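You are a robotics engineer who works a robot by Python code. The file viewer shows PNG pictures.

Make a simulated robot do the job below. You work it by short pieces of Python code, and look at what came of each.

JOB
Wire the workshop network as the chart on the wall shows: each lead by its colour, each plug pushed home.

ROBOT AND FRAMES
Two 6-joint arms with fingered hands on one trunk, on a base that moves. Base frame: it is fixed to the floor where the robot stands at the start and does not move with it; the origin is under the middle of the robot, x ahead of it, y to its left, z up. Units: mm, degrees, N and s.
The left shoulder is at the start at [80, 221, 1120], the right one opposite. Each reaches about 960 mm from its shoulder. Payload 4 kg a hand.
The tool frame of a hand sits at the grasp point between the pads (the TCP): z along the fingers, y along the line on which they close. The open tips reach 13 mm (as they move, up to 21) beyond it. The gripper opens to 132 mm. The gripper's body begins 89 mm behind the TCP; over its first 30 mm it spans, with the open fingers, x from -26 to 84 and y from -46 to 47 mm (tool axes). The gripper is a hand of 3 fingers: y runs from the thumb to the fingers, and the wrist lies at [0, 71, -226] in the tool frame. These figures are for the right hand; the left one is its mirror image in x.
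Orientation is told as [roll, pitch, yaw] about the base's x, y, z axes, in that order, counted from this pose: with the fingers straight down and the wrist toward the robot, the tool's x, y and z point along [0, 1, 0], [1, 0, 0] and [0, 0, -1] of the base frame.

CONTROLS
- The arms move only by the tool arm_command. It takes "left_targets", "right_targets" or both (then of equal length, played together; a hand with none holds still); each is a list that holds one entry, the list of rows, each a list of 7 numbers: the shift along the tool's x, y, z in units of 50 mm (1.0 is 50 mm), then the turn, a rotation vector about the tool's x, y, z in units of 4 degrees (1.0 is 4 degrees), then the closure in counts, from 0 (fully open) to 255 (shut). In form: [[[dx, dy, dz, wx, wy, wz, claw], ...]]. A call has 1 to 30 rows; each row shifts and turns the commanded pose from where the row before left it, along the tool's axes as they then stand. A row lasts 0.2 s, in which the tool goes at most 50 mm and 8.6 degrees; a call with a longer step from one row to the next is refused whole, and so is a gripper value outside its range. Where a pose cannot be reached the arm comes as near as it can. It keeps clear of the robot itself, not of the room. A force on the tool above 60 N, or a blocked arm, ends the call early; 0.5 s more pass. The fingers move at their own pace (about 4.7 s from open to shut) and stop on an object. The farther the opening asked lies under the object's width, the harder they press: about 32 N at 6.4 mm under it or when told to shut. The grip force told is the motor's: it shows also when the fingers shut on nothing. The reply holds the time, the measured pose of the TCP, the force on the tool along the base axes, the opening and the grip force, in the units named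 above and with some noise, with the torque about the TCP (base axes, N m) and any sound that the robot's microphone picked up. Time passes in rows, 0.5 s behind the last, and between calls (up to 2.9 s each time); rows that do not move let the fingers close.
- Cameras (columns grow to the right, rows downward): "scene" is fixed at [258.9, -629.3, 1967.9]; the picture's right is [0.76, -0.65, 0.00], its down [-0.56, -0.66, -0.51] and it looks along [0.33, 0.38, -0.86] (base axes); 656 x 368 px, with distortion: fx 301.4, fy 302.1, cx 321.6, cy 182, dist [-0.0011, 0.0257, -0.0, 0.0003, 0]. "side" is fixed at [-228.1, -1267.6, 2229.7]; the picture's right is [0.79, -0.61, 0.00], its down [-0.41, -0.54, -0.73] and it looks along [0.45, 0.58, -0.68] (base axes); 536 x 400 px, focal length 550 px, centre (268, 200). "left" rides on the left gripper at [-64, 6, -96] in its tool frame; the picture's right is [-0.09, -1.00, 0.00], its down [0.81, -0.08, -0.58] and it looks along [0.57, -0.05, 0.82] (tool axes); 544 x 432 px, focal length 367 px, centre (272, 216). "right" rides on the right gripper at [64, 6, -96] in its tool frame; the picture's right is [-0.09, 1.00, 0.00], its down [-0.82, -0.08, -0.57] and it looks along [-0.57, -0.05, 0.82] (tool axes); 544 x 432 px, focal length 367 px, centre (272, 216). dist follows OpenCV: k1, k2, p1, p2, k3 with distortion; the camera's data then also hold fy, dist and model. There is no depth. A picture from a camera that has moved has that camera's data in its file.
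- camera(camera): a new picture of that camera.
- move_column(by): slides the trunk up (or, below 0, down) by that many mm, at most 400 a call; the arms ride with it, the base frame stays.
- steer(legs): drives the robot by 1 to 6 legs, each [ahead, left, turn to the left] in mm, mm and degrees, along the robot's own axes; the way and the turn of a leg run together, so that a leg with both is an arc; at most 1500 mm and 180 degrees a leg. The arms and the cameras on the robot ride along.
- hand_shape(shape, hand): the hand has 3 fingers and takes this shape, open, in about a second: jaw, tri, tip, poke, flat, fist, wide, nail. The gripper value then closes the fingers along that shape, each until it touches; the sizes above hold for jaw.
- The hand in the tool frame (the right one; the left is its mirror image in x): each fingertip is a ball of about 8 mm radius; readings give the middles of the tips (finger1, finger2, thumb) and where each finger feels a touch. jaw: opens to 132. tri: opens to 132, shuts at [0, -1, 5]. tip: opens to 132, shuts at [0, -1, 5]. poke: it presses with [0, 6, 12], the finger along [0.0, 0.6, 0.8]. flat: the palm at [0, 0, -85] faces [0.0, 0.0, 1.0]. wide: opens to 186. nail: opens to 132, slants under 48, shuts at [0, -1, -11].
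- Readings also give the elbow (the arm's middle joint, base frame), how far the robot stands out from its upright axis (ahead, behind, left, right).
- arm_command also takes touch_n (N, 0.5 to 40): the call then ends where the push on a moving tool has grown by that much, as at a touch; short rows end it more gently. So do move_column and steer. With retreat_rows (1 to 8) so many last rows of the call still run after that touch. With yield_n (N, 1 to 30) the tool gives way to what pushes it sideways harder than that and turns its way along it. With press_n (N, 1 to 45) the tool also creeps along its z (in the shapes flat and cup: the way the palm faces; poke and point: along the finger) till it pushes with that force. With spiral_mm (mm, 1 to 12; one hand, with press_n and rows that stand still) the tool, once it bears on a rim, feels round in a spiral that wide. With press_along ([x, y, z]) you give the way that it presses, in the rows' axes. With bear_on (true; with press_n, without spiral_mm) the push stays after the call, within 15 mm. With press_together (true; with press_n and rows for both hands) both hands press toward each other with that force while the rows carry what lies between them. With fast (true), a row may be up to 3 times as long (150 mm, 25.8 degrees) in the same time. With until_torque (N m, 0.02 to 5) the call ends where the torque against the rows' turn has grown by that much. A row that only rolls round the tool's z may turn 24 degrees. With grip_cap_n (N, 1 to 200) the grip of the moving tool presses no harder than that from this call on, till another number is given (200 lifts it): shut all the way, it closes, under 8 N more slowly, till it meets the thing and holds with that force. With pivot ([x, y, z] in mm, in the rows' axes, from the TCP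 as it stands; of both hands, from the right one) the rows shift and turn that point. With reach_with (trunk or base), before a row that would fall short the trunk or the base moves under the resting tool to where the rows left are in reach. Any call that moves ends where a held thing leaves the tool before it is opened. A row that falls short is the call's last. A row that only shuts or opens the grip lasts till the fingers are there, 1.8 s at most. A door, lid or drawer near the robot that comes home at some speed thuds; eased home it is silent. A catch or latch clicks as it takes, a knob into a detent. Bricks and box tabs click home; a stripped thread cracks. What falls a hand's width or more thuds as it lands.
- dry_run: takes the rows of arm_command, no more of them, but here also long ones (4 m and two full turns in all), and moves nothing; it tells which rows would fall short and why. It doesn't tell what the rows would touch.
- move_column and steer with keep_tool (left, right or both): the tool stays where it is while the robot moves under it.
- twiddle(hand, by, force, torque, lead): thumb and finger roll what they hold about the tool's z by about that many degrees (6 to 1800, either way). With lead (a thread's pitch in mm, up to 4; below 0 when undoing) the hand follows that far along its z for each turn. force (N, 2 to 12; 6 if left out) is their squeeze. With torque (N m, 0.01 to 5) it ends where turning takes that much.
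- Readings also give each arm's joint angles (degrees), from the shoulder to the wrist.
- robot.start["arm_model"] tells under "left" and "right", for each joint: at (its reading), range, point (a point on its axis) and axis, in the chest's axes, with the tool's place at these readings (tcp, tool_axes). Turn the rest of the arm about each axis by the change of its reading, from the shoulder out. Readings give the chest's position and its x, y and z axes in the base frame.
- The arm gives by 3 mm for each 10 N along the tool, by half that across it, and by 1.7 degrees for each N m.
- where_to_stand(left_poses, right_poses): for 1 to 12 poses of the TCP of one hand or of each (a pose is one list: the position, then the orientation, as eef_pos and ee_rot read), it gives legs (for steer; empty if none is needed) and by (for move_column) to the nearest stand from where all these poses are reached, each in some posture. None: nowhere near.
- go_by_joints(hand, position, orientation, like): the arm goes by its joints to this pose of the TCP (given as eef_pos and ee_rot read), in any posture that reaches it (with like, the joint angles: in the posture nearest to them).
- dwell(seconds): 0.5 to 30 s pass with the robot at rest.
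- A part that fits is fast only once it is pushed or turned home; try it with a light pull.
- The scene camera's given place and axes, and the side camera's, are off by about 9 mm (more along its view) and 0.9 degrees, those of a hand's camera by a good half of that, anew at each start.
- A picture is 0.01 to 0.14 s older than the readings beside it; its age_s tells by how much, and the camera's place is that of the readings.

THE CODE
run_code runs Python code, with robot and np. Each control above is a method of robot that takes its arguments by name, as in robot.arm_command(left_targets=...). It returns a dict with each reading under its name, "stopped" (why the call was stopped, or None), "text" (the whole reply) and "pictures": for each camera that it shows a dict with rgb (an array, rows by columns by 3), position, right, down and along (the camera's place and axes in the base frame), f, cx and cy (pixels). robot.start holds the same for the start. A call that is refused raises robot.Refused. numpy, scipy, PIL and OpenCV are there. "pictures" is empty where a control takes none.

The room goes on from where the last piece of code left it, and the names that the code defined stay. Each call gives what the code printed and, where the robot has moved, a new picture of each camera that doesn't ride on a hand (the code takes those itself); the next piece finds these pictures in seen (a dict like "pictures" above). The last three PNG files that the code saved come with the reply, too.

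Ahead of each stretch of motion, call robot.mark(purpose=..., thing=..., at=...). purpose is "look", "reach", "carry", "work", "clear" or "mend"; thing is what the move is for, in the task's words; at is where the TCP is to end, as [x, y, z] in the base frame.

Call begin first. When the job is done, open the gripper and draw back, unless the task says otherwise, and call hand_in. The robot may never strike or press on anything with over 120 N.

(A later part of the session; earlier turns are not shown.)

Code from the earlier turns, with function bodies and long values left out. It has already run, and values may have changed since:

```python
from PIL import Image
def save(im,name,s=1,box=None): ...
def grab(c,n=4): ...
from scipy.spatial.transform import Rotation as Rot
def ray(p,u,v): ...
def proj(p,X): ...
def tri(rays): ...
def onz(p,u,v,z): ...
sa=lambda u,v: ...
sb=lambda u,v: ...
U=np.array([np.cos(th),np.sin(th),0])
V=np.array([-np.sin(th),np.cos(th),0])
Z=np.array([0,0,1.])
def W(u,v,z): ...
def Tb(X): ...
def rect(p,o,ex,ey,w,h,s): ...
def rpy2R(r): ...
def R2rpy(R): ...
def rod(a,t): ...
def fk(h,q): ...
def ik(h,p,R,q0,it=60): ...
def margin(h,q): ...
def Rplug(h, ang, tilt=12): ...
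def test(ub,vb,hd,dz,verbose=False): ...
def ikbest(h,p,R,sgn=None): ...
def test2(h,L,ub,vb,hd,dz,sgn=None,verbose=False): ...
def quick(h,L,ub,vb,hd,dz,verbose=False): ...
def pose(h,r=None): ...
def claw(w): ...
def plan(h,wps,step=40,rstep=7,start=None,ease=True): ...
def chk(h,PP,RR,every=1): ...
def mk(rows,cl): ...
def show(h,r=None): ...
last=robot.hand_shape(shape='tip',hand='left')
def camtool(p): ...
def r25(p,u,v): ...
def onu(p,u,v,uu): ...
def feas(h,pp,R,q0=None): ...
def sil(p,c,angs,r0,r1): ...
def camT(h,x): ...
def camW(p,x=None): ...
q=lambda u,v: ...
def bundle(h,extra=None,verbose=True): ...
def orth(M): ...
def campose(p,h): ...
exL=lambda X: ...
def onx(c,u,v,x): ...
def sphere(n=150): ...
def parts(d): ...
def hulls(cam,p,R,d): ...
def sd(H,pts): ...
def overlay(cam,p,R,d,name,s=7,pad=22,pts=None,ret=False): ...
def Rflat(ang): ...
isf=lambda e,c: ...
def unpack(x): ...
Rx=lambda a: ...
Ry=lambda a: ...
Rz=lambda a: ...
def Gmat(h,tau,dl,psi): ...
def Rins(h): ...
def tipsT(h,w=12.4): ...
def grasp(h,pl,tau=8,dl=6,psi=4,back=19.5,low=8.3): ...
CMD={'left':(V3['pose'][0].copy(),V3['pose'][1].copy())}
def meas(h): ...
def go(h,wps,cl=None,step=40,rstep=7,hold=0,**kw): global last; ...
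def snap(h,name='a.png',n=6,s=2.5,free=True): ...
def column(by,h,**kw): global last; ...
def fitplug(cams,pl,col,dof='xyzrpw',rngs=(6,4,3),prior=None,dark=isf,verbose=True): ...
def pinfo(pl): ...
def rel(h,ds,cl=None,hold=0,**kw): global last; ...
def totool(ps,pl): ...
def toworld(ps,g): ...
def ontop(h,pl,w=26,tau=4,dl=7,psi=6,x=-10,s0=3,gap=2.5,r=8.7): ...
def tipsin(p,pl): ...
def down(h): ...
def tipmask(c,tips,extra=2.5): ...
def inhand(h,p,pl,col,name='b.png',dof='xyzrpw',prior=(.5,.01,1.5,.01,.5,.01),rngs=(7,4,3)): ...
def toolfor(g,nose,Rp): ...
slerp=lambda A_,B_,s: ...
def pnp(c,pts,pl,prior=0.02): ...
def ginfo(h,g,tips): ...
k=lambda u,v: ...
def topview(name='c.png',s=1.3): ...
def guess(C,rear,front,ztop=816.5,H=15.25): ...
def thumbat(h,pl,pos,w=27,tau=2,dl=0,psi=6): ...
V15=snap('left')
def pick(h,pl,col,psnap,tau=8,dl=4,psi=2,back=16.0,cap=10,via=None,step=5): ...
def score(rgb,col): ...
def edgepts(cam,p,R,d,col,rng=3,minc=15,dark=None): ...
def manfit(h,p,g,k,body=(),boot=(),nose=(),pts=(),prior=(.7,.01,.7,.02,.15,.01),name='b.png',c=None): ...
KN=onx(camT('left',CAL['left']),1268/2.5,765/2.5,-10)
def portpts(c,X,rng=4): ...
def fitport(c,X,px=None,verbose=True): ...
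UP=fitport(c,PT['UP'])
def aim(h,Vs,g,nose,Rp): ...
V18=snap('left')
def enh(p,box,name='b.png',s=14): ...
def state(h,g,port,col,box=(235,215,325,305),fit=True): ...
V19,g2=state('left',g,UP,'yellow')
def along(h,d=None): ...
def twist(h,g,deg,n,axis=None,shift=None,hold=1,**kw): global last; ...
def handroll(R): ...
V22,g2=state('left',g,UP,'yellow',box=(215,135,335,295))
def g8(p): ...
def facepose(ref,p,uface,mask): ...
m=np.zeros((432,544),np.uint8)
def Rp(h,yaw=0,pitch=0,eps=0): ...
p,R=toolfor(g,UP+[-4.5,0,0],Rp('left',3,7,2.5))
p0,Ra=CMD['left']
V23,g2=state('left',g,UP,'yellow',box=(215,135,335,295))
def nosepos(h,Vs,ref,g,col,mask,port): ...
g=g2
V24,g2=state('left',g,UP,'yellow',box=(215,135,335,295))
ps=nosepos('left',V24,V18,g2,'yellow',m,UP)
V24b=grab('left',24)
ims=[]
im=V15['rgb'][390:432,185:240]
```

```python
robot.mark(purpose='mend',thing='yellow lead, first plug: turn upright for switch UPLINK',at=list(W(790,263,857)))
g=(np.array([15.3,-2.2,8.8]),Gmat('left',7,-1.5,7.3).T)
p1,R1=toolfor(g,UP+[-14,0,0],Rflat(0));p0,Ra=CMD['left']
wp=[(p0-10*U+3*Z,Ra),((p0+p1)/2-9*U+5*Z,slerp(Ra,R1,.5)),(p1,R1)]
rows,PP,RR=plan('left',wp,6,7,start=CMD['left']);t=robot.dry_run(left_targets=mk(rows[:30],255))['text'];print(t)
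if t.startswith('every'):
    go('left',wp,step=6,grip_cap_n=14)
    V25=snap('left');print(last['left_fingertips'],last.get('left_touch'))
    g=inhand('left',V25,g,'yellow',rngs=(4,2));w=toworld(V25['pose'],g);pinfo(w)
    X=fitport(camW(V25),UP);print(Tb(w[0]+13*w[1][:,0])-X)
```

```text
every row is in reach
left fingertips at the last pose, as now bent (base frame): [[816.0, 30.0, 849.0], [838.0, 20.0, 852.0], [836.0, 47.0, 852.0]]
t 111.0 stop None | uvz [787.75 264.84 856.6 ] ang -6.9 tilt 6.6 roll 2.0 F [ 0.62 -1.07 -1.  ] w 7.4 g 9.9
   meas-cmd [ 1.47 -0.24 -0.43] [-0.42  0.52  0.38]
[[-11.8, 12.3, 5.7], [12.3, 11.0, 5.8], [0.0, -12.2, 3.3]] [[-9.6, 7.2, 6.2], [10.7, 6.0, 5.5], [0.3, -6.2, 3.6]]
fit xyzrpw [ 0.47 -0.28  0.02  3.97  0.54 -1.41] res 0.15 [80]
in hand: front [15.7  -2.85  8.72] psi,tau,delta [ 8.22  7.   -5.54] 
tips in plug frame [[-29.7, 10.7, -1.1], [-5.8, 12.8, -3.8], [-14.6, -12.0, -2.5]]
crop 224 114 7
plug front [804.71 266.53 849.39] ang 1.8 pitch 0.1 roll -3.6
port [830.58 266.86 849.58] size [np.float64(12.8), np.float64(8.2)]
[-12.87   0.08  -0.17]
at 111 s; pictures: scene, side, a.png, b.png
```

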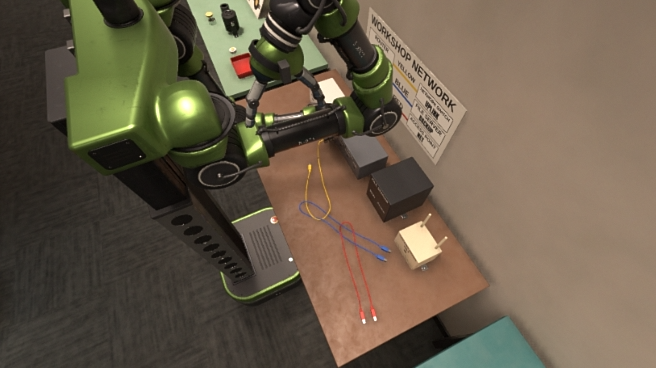

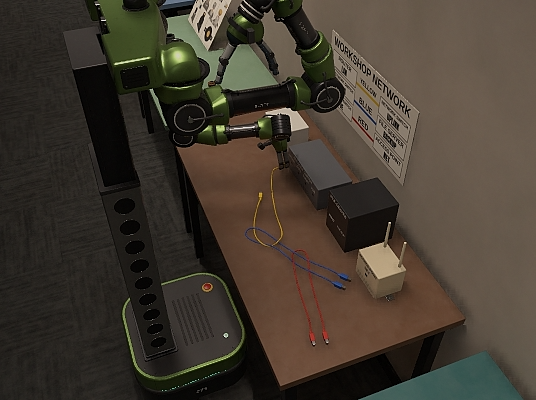

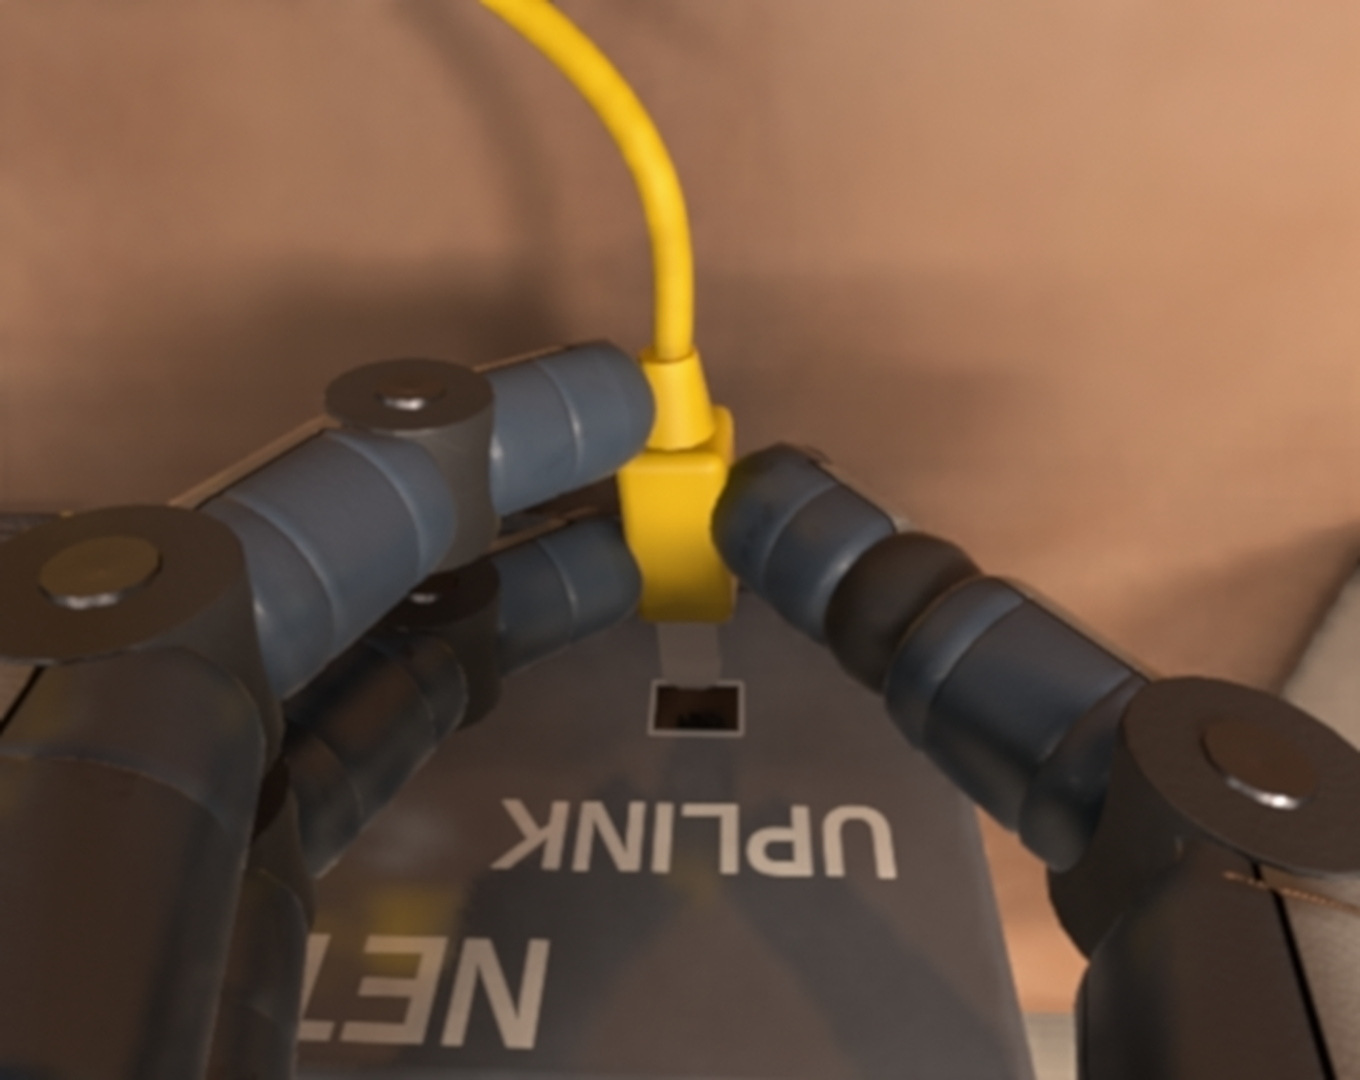

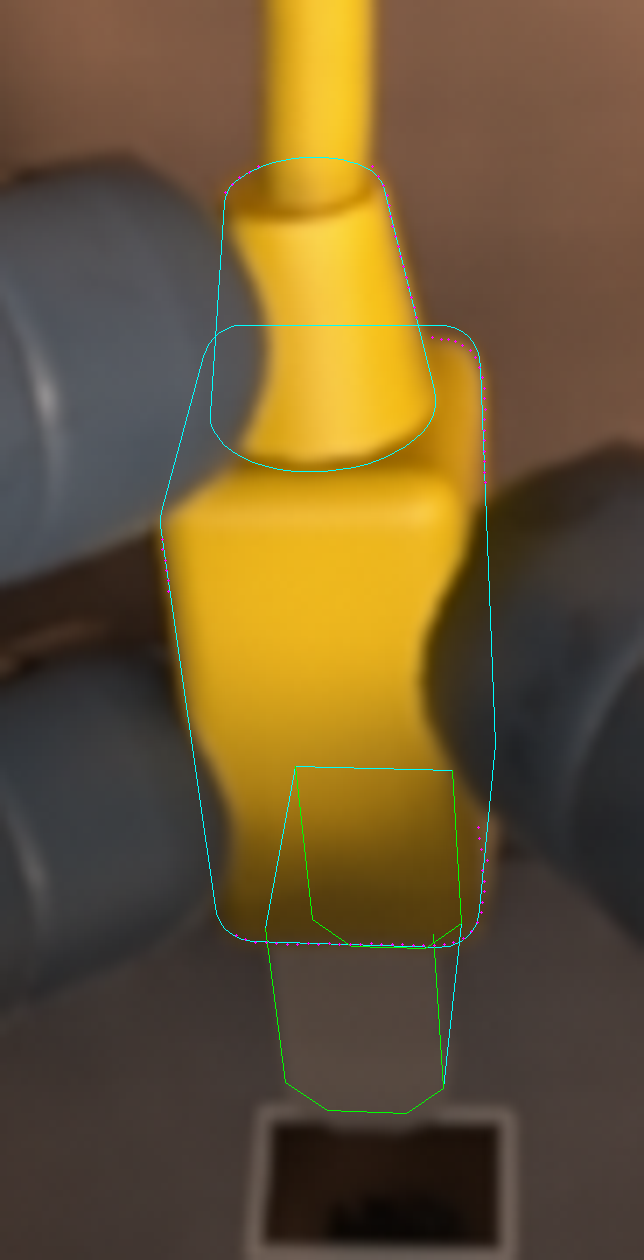

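```python
g=manfit('left',V25,g,lambda u,v:(224+u/7,114+v/7),body=[(445,338),(483,380),(485,470),(490,850),(483,915),(420,946),(270,942),(163,530),(170,590),(218,915)],boot=[(385,205),(415,310),(228,210)],nose=[(268,960),(278,1080),(440,1060),(350,1132),(410,1132)],pts=[((-35.9,0,-3.2),(305,220)),((-25.9,0,-4.8),(315,466))],prior=(1,.01,.3,.02,.05,.01),name='a.png')
w=toworld(V25['pose'],g);pinfo(w);print(Tb(w[0]+13*w[1][:,0])-X)
p,R=aim('left',V25,g,X-[3,0,0],Rflat(0))
robot.mark(purpose='work',thing='yellow lead, first plug: push home in switch UPLINK',at=list(p+16*U))
go('left',[(p,R)],step=4,rstep=3)
V26=snap('left',None)
mT=np.zeros((432,544),np.uint8);mT[312:425,130:365]=1
ps=nosepos('left',V26,V25,g,'yellow',mT,X)
enh(V26,(225,215,335,305),s=10)
```

```text
[ 1.06  0.12  0.95  0.14  3.83 -0.17] res [-0.8  0.3  0.1  0.7  0.7 -0.9 -0.8  0.6  0.6 -0.4 -0.9 -0.2  0.2 -0.1  0.4 -1.   0.2  0.4 -0.9  0.7 -0.5 -0.7]
in hand: front [16.72 -2.94  8.92] nose [29.56 -4.89  9.44] psi,tau,delta [ 8.33  3.23 -6.23] 
tips in plug frame [[-30.6, 10.5, -3.2], [-6.6, 12.7, -4.4], [-15.3, -12.2, -3.6]]
crop 225 114 7
plug front [805.75 266.49 849.31] ang 1.7 pitch 3.9 roll -3.7
[-11.86   0.02   0.61]
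t 112.3 stop None | uvz [797.73 266.68 857.3 ] ang -8.3 tilt 3.3 roll 6.0 F [ 0.17 -0.58 -0.3 ] w 6.5 g 9.8
   meas-cmd [ 1.59 -0.48 -0.48] [-0.16  0.43  0.47]
hand [796.7  267.93 858.36] 3.65 handroll 6.2 nose-port [-3.56  0.63  0.57]
at 112 s; pictures: scene, side, a.png, b.png
```

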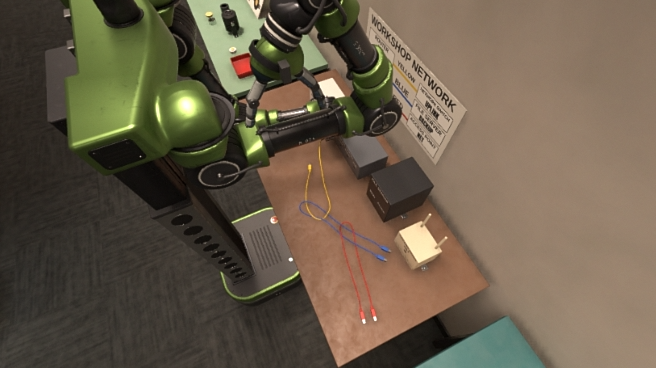

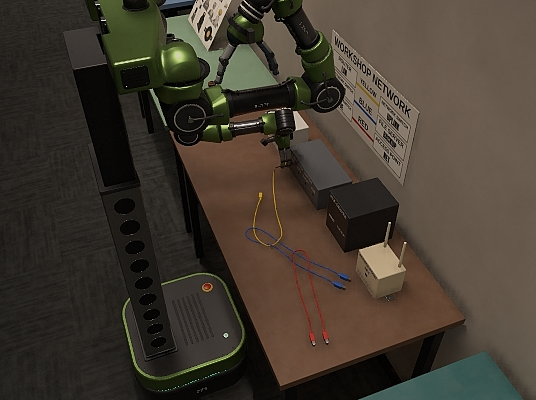

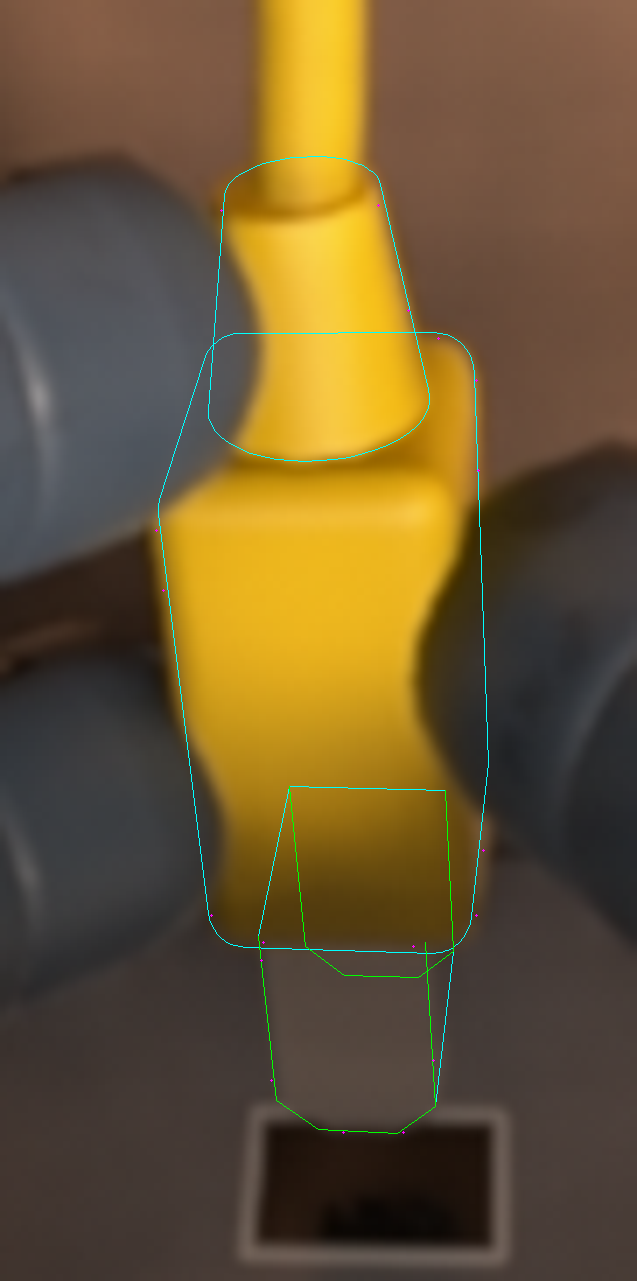

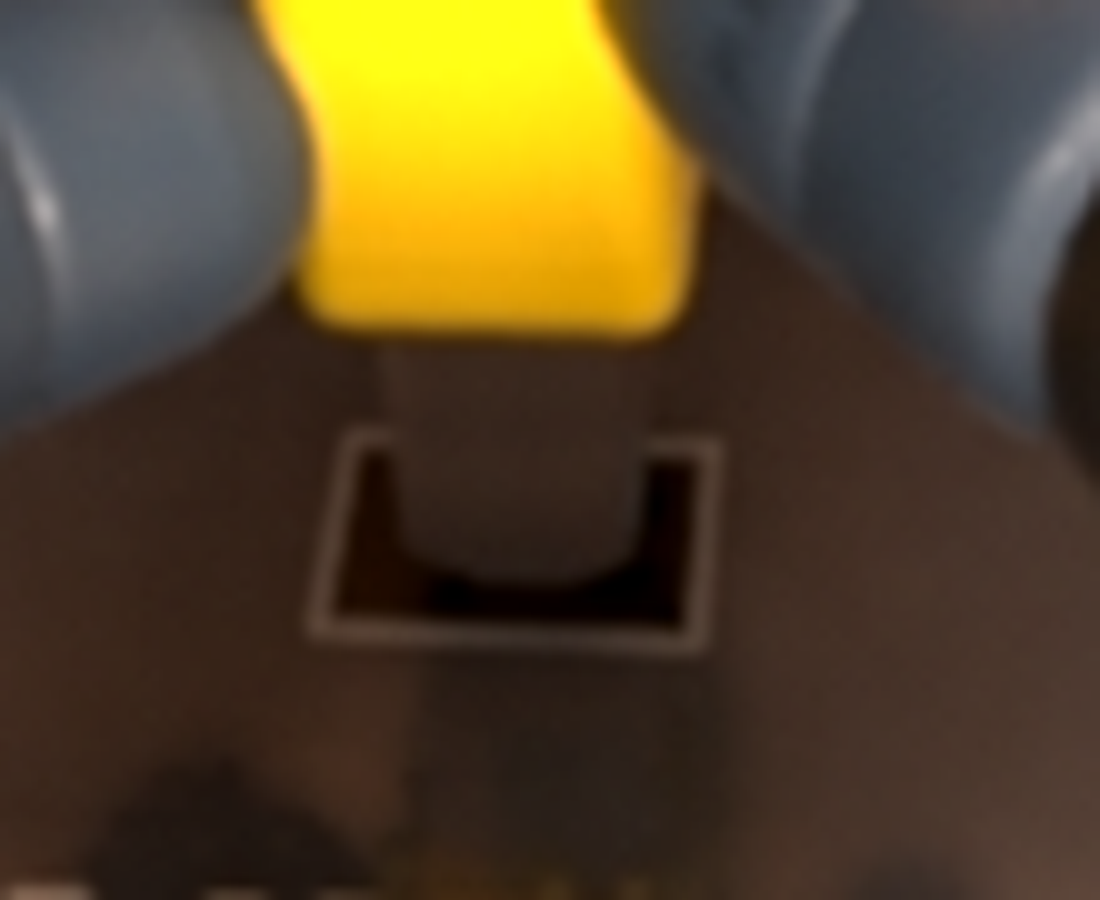

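```python
def portfrom(Vs,u,k,cs):
    c=camW(Vs);X=np.array([onu(c,*k(*x),u) for x in cs]);print('frame',X[:,1:].round(1).tolist());return X.mean(0)
def noserel(Vs,g,X):
    w=toworld(Vs['pose'],g);d=Tb(w[0]+13*w[1][:,0])-X;pinfo(w);print('nose-port',d);return d
X=portfrom(V26,UP[0],lambda u,v:(225+u/10,215+v/10),[(345,427),(724,438),(708,653),(303,637)]);d=noserel(V26,g,X)
rel('left',[W(.8,-d[1]/2,-d[2]/2)]*2+[0.9*U]*12,touch_n=6)
V27,g2=state('left',g,X,'yellow',box=(215,135,335,295));print(last['left_fingertips'],Tb(last['left_wrist_torque']))
```

```text
frame [[258.9, 843.5], [273.6, 843.4], [273.7, 854.5], [258.9, 854.5]]
plug front [814.65 266.8  849.59] ang 0.1 pitch 0.1 roll -0.2
nose-port [-2.92  0.55  0.61]
t 114.0 stop stopped in row 6 (left hand): the force on the tool changed by as much as was asked; the commanded pose now lies on the row's line, as far along as the tool got | uvz [798.76 266.36 855.5 ] ang -8.4 tilt 3.2 roll 6.0 F [-2.72  0.05 -0.7 ] w 7.8 g 13.9
   meas-cmd [-9.53  0.08 -1.25]
fit xyzrpw [ 0.07 -0.2   0.65  2.52  0.19 -1.74] res 0.13 [66]
in hand: front [16.66 -3.6   9.45] psi,tau,delta [ 9.93  3.44 -8.75] 
tips in plug frame [[-31.0, 10.0, -4.4], [-6.1, 12.5, -5.4], [-15.0, -12.2, -3.8]]
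plug front [816.79 267.14 847.35] ang 1.7 pitch 0.3 roll -2.7
nose-port [-0.79  1.26 -1.59] touch [[-8.7, 7.4, 6.1], [11.2, 5.3, 4.5], [0.3, -5.9, 4.0]]
["stopped in row 6 (left hand): the force on the tool changed by as much as was asked; the commanded pose now lies on the row's line, as far along as the tool got"]
[[-11.8, 12.3, 5.7], [13.1, 10.5, 5.9], [0.0, -12.2, 3.3]] [ 0.02 -0.    0.02]
at 114 s; pictures: scene, side, b.png
```

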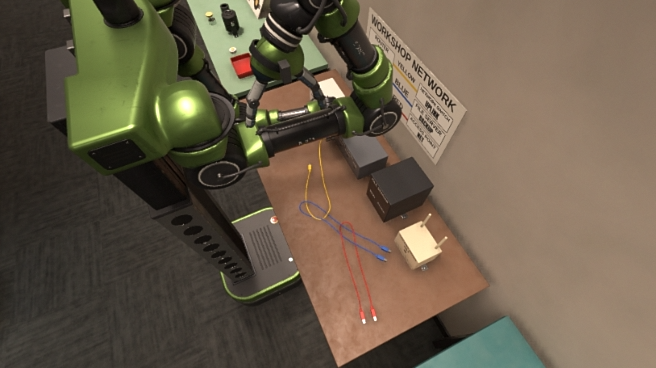

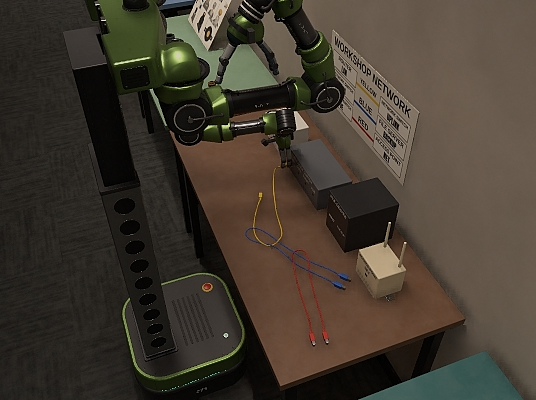

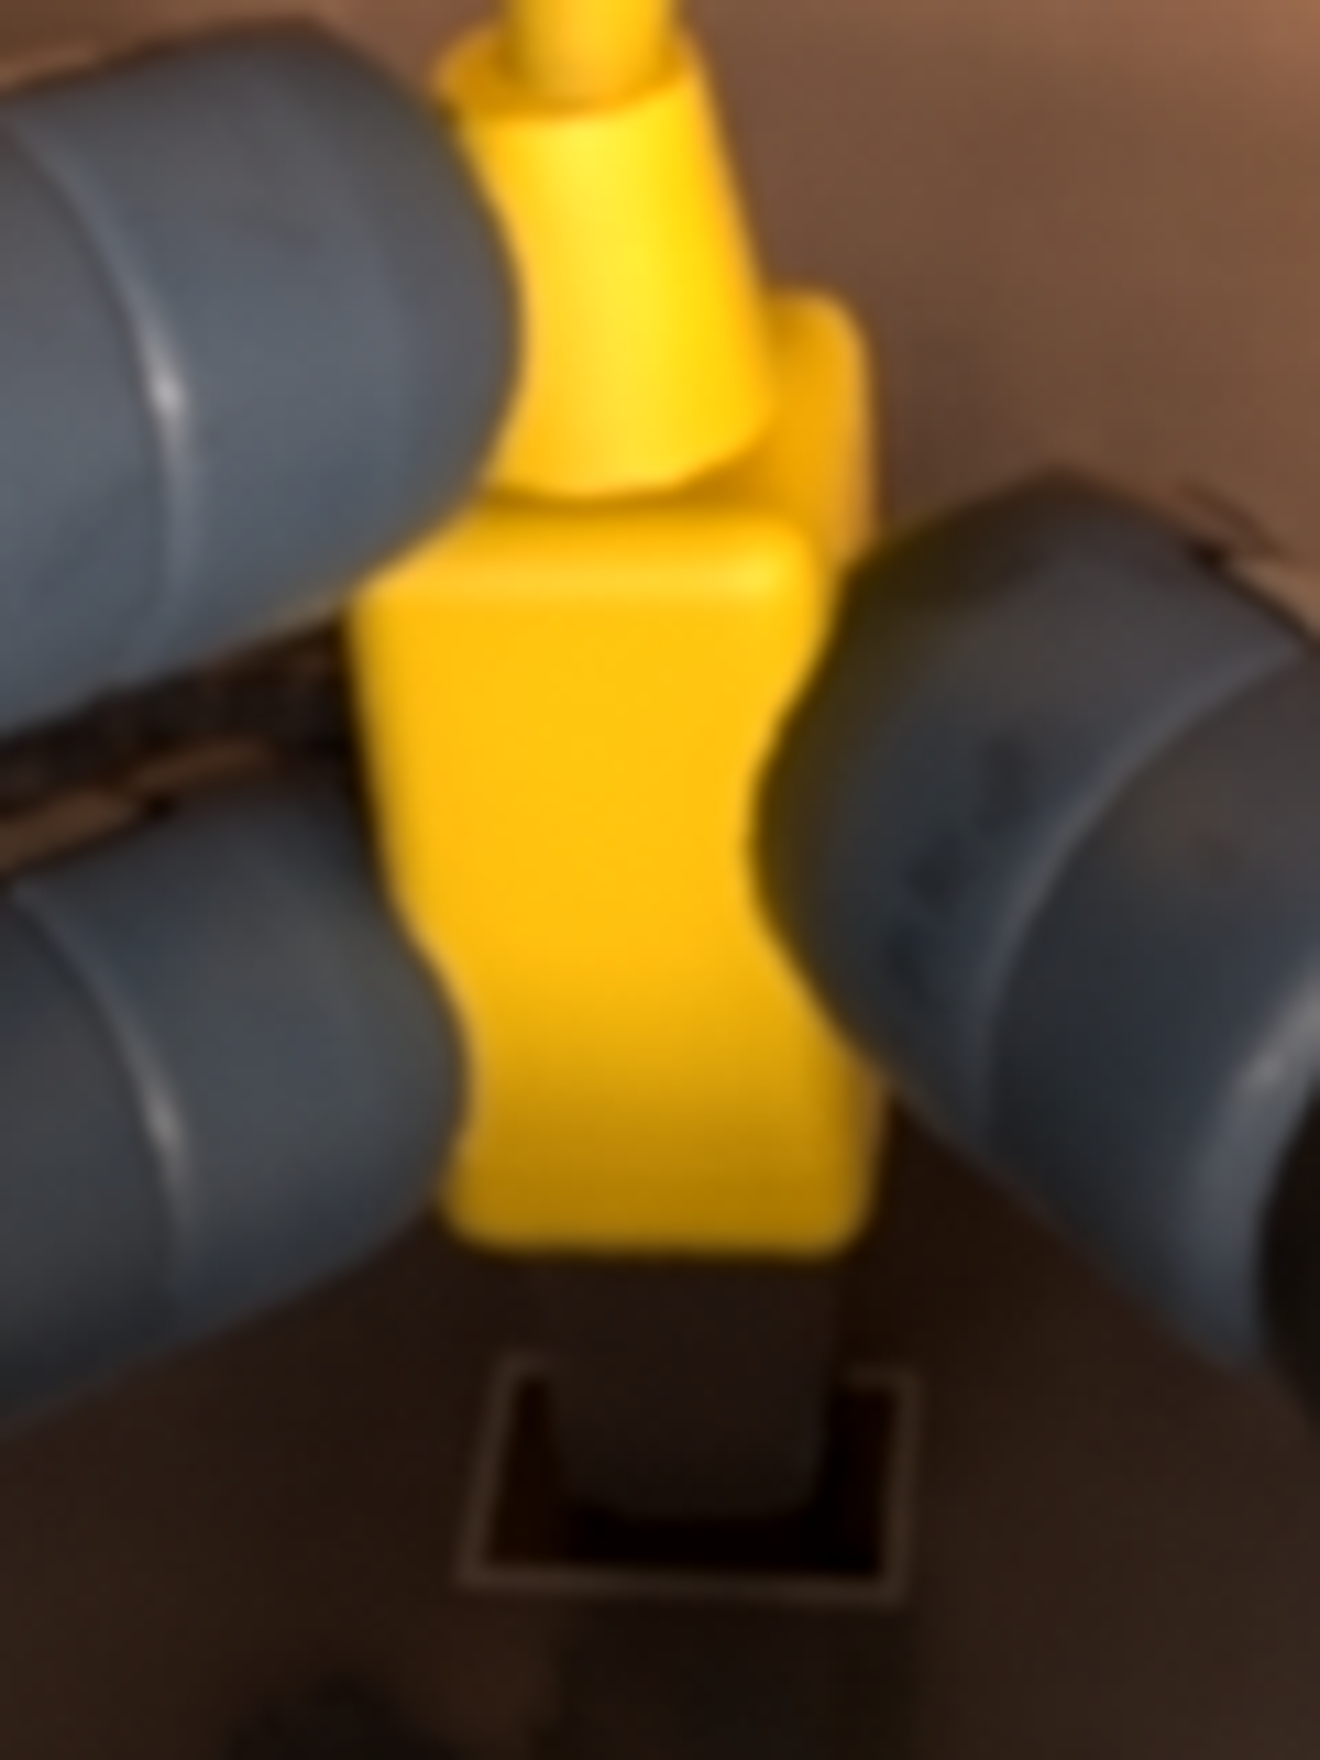

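```python
k=lambda u,v:(215+u/11,135+v/11)
X=portfrom(V27,UP[0],k,[(503,1355),(922,1370),(905,1605),(455,1585)])
tp_=onu(camW(V27),*k(695,1521),UP[0])-X;print('tip top centre rel port',tp_)
g=g2
twist('left',g,2,2,shift=W(-1.8,-tp_[1],5.75-tp_[2]),hold=0) if False else None
w=toworld(V27['pose'],g);rv=Rot.from_matrix(Rflat(0)@w[1].T).as_rotvec();print(Tb(np.degrees(rv)))
rel('left',[-1.5*U])
twist('left',g,np.degrees(np.linalg.norm(rv))*0.8,2,axis=rv/np.linalg.norm(rv),shift=W(0,-tp_[1],5.6-tp_[2]),hold=0)
rel('left',[0.9*U]*13,touch_n=6)
V28,g2=state('left',g,X,'yellow',box=(215,135,335,295));print(last['left_fingertips'],Tb(last['left_wrist_torque']))
```

```text
frame [[259.6, 844.2], [274.0, 844.3], [274.1, 855.0], [259.6, 855.0]]
tip top centre rel port [0.   0.21 2.09]
[-2.74  0.24 -1.75]
t 115.0 stop None | uvz [797.05 266.17 857.  ] ang -8.4 tilt 3.3 roll 6.0 F [-0.12 -2.12  0.1 ] w 7.8 g 13.6
   meas-cmd [-0.19 -1.23  0.63]
t 115.8 stop None | uvz [797.81 267.85 861.7 ] ang -9.7 tilt 3.6 roll 8.0 F [-0.07 -0.12 -0.1 ] w 7.8 g 13.9
   meas-cmd [ 0.54 -0.15  1.32] torque [-0.05  0.01  0.01]
t 117.6 stop stopped in row 7 (left hand): the force on the tool changed by as much as was asked; the commanded pose now lies on the row's line, as far along as the tool got | uvz [798.57 267.76 860.  ] ang -9.5 tilt 3.5 roll 8.1 F [-2.76 -0.17  0.3 ] w 7.3 g 14.3
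   meas-cmd [-10.39   0.52   0.11]
fit xyzrpw [ 0.34  0.37  0.2   0.61  1.65 -0.18] res 0.14 [61]
in hand: front [17.06 -3.31  9.34] psi,tau,delta [10.07  1.92 -9.64] 
tips in plug frame [[-31.2, 9.5, -5.2], [-6.4, 12.1, -5.6], [-16.1, -11.9, -4.3]]
plug front [816.96 267.45 851.22] ang 0.6 pitch 1.8 roll -1.2
nose-port [-0.63  0.76  1.99] touch [[-9.2, 8.7, 5.8], [11.1, 5.8, 5.2], [0.2, -5.3, 4.1]]
["stopped in row 7 (left hand): the force on the tool changed by as much as was asked; the commanded pose now lies on the row's line, as far along as the tool got"]
[[-11.8, 12.3, 5.7], [13.1, 10.5, 5.9], [-0.7, -11.3, 3.0]] [-0.06 -0.02 -0.04]
at 118 s; pictures: scene, side, b.png
```

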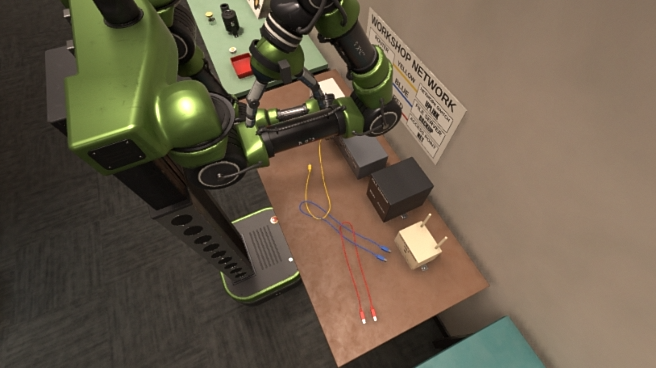

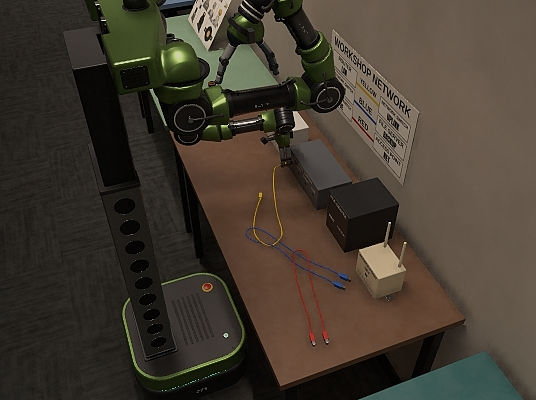

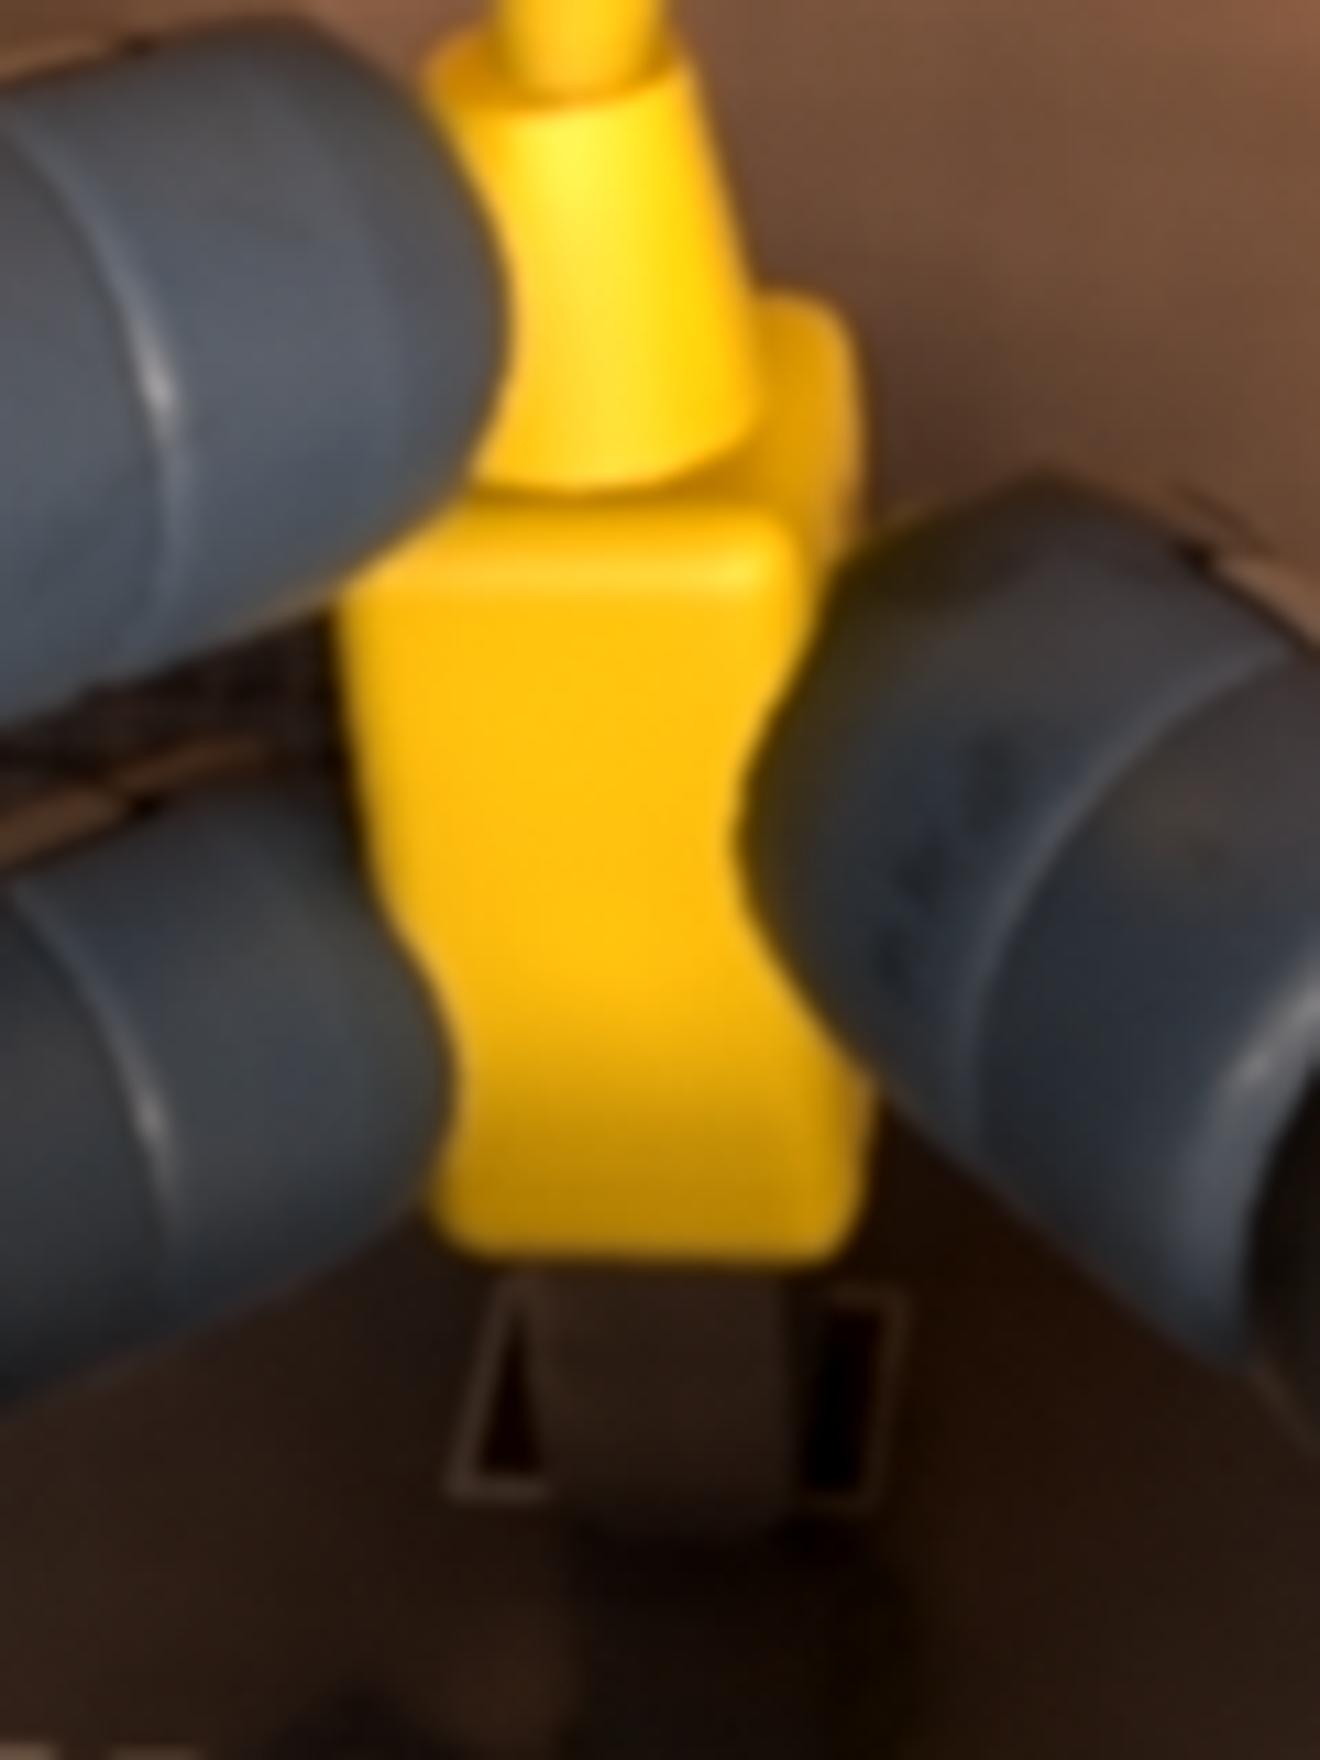

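```python
X=portfrom(V28,UP[0],k,[(500,1272),(912,1290),(880,1513),(443,1500)])
tp_=onu(camW(V28),*k(675,1535),UP[0])-X;print('tip top centre rel port',tp_)
g=g2
rel('left',[-0.25*Z]*8,press_n=3,press_along=along('left'))
V29,g2=state('left',g,X,'yellow',box=(235,240,325,295));print(last['left_fingertips'],Tb(last['left_wrist_torque']))
im=V29['rgb'][240:295,235:325];save((im/60*255).clip(0,255),'b.png',11)
```

```text
frame [[258.9, 843.6], [273.5, 843.8], [273.5, 854.5], [259.0, 854.8]]
tip top centre rel port [0.   0.71 6.73]
t 119.4 stop None | uvz [798.58 267.34 859.7 ] ang -9.6 tilt 3.5 roll 8.1 F [-3.53 -0.39  0.9 ] w 7.7 g 13.6
   meas-cmd [-0.03 -0.42  1.68]
fit xyzrpw [ 0.23 -0.13  0.24 -0.17  1.68 -0.48] res 0.11 [65]
in hand: front [17.25 -3.56  9.16] psi,tau,delta [10.55  0.23 -9.77] 
tips in plug frame [[-31.3, 9.5, -6.0], [-8.5, 12.8, -7.1], [-15.8, -12.0, -4.9]]
plug front [817.15 267.26 851.06] ang 1.0 pitch 3.5 roll -1.0
nose-port [-0.45  1.29  2.68] touch [[-8.7, 8.3, 6.1], [10.9, 5.7, 4.7], [0.9, -5.8, 4.2]]
[]
[[-11.8, 12.3, 5.7], [11.3, 11.6, 4.5], [-0.5, -11.5, 2.8]] [-0.    0.01 -0.01]
at 119 s; pictures: scene, side, b.png
```

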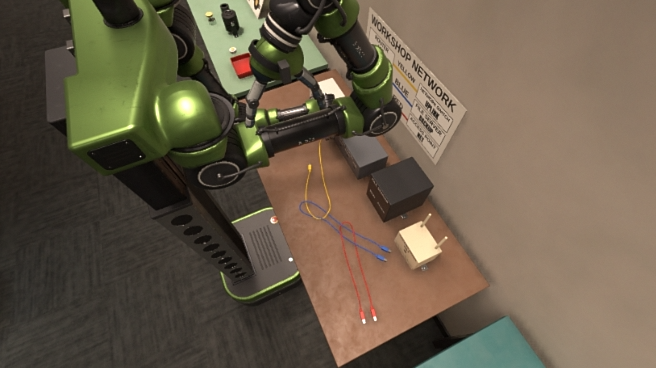

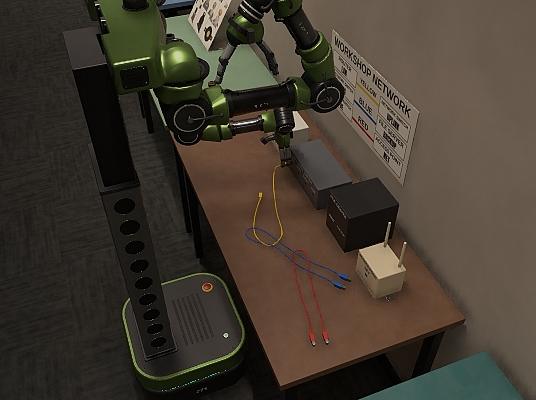

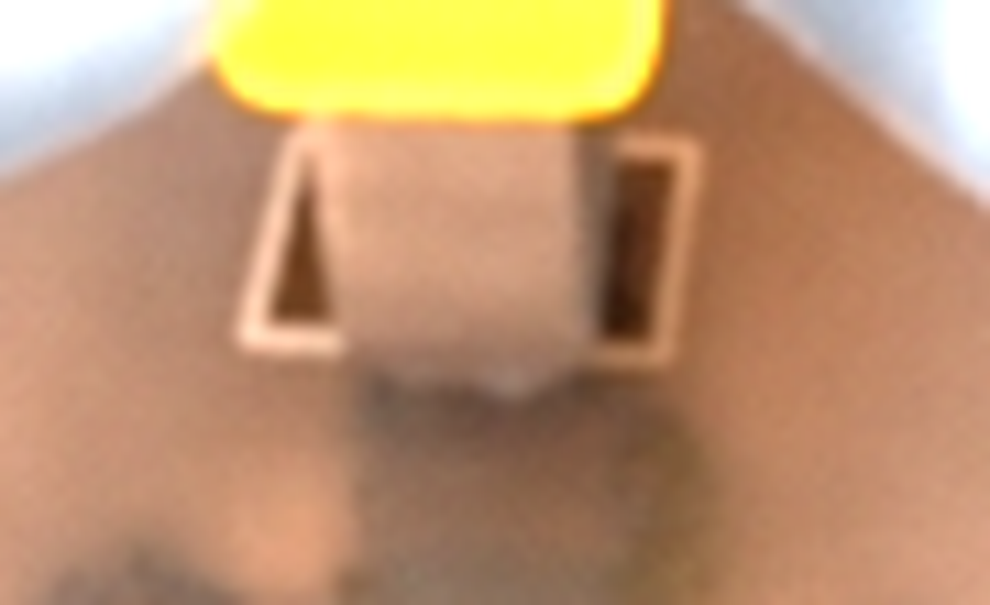

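```python
k2=lambda u,v:(235+u/11,240+v/11)
X=portfrom(V29,UP[0],k2,[(298,118),(705,137),(668,367),(230,350)])
tipW=onu(camW(V29),*k2(472,393),UP[0]);print(tipW-X)
tipT=V29['pose'][1].T@(W(*tipW)-V29['pose'][0]);print('tip top in tool',tipT,'model',g2[0]+g2[1]@[13,0,-5.75])
def dk(Vs,name='b.png',mx=60): save((Vs['rgb'][240:295,235:325]/mx*255).clip(0,255),name,11)
rel('left',[W(-2,-0.6,0)])
V30=snap('left',None,n=10);dk(V30)
```

```text
frame [[259.1, 843.3], [273.5, 843.5], [273.3, 854.5], [258.8, 854.7]]
[0.   0.92 7.1 ]
tip top in tool [30.8  -5.02  4.67] model [30.05 -4.94  3.14]
t 120.0 stop None | uvz [799.05 267.17 858.9 ] ang -9.6 tilt 3.5 roll 8.1 F [-0.26 -0.18  0.  ] w 7.6 g 14.4
   meas-cmd [ 1.95 -0.04 -0.5 ]
at 120 s; pictures: scene, side, b.png
```

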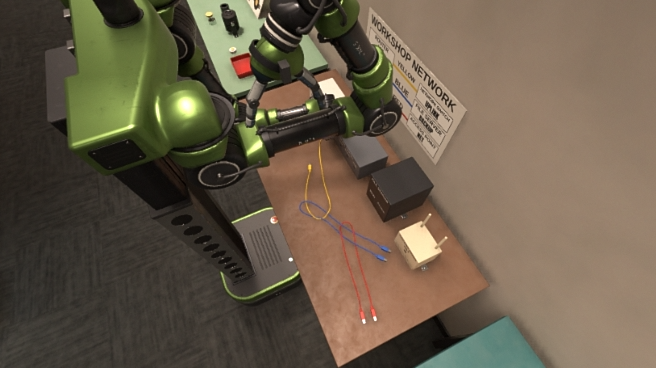

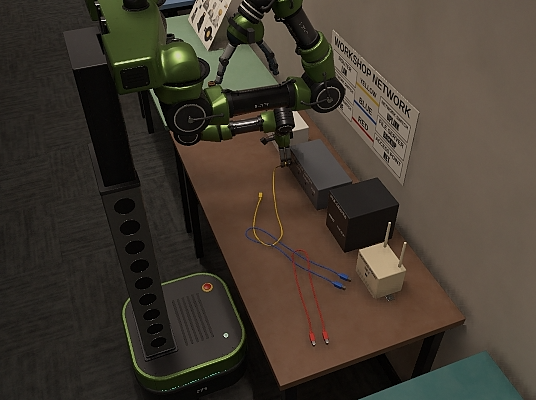

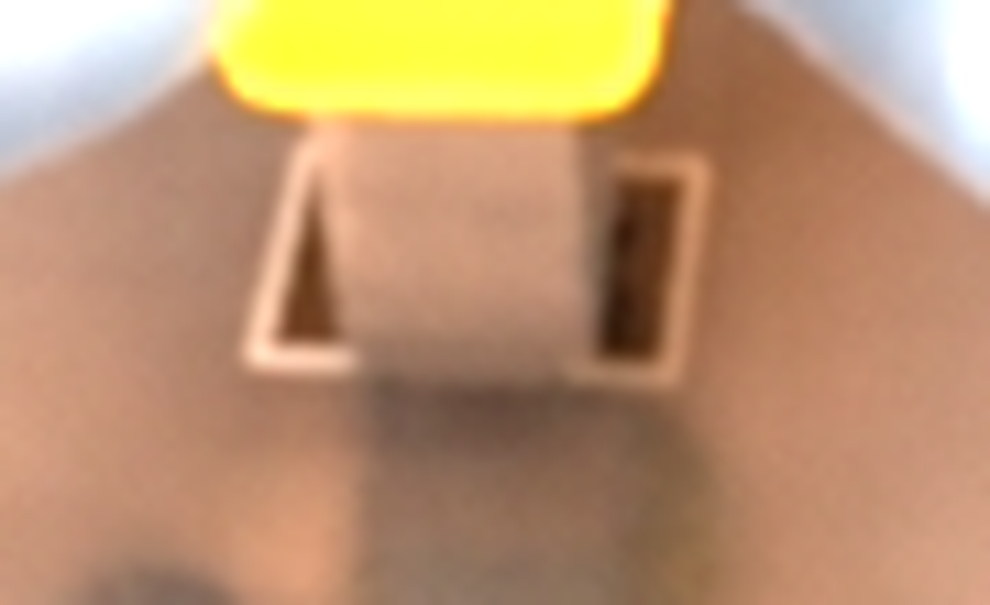

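```python
rel('left',[0.9*U]*13,touch_n=6)
V31,g2=state('left',g2,X,'yellow',box=(215,135,335,295));print(last['left_fingertips'],Tb(last['left_wrist_torque']));dk(V31,'c.png')
```

```text
t 121.8 stop stopped in row 6 (left hand): the force on the tool changed by as much as was asked; the commanded pose now lies on the row's line, as far along as the tool got | uvz [799.56 267.21 859.3 ] ang -9.7 tilt 3.2 roll 8.3 F [-2.53 -0.62 -0.6 ] w 7.7 g 14.0
   meas-cmd [-8.92  0.18 -0.49]
fit xyzrpw [ 0.16  0.01  0.22 -0.38  0.37  0.08] res 0.15 [66]
in hand: front [17.41 -3.58  9.3 ] psi,tau,delta [10.47 -0.2  -9.47] 
tips in plug frame [[-31.4, 9.5, -6.3], [-8.6, 12.8, -7.3], [-16.0, -12.0, -5.2]]
plug front [818.05 266.76 850.35] ang 0.8 pitch 3.6 roll -0.5
nose-port [0.45 0.76 2.14] touch [[-9.4, 8.2, 5.7], [10.8, 6.0, 4.9], [0.9, -6.7, 4.3]]
["stopped in row 6 (left hand): the force on the tool changed by as much as was asked; the commanded pose now lies on the row's line, as far along as the tool got"]
[[-11.8, 12.3, 5.7], [11.3, 11.6, 4.5], [-0.5, -11.5, 2.8]] [0.01 0.01 0.02]
at 122 s; pictures: scene, side, b.png, c.png
```

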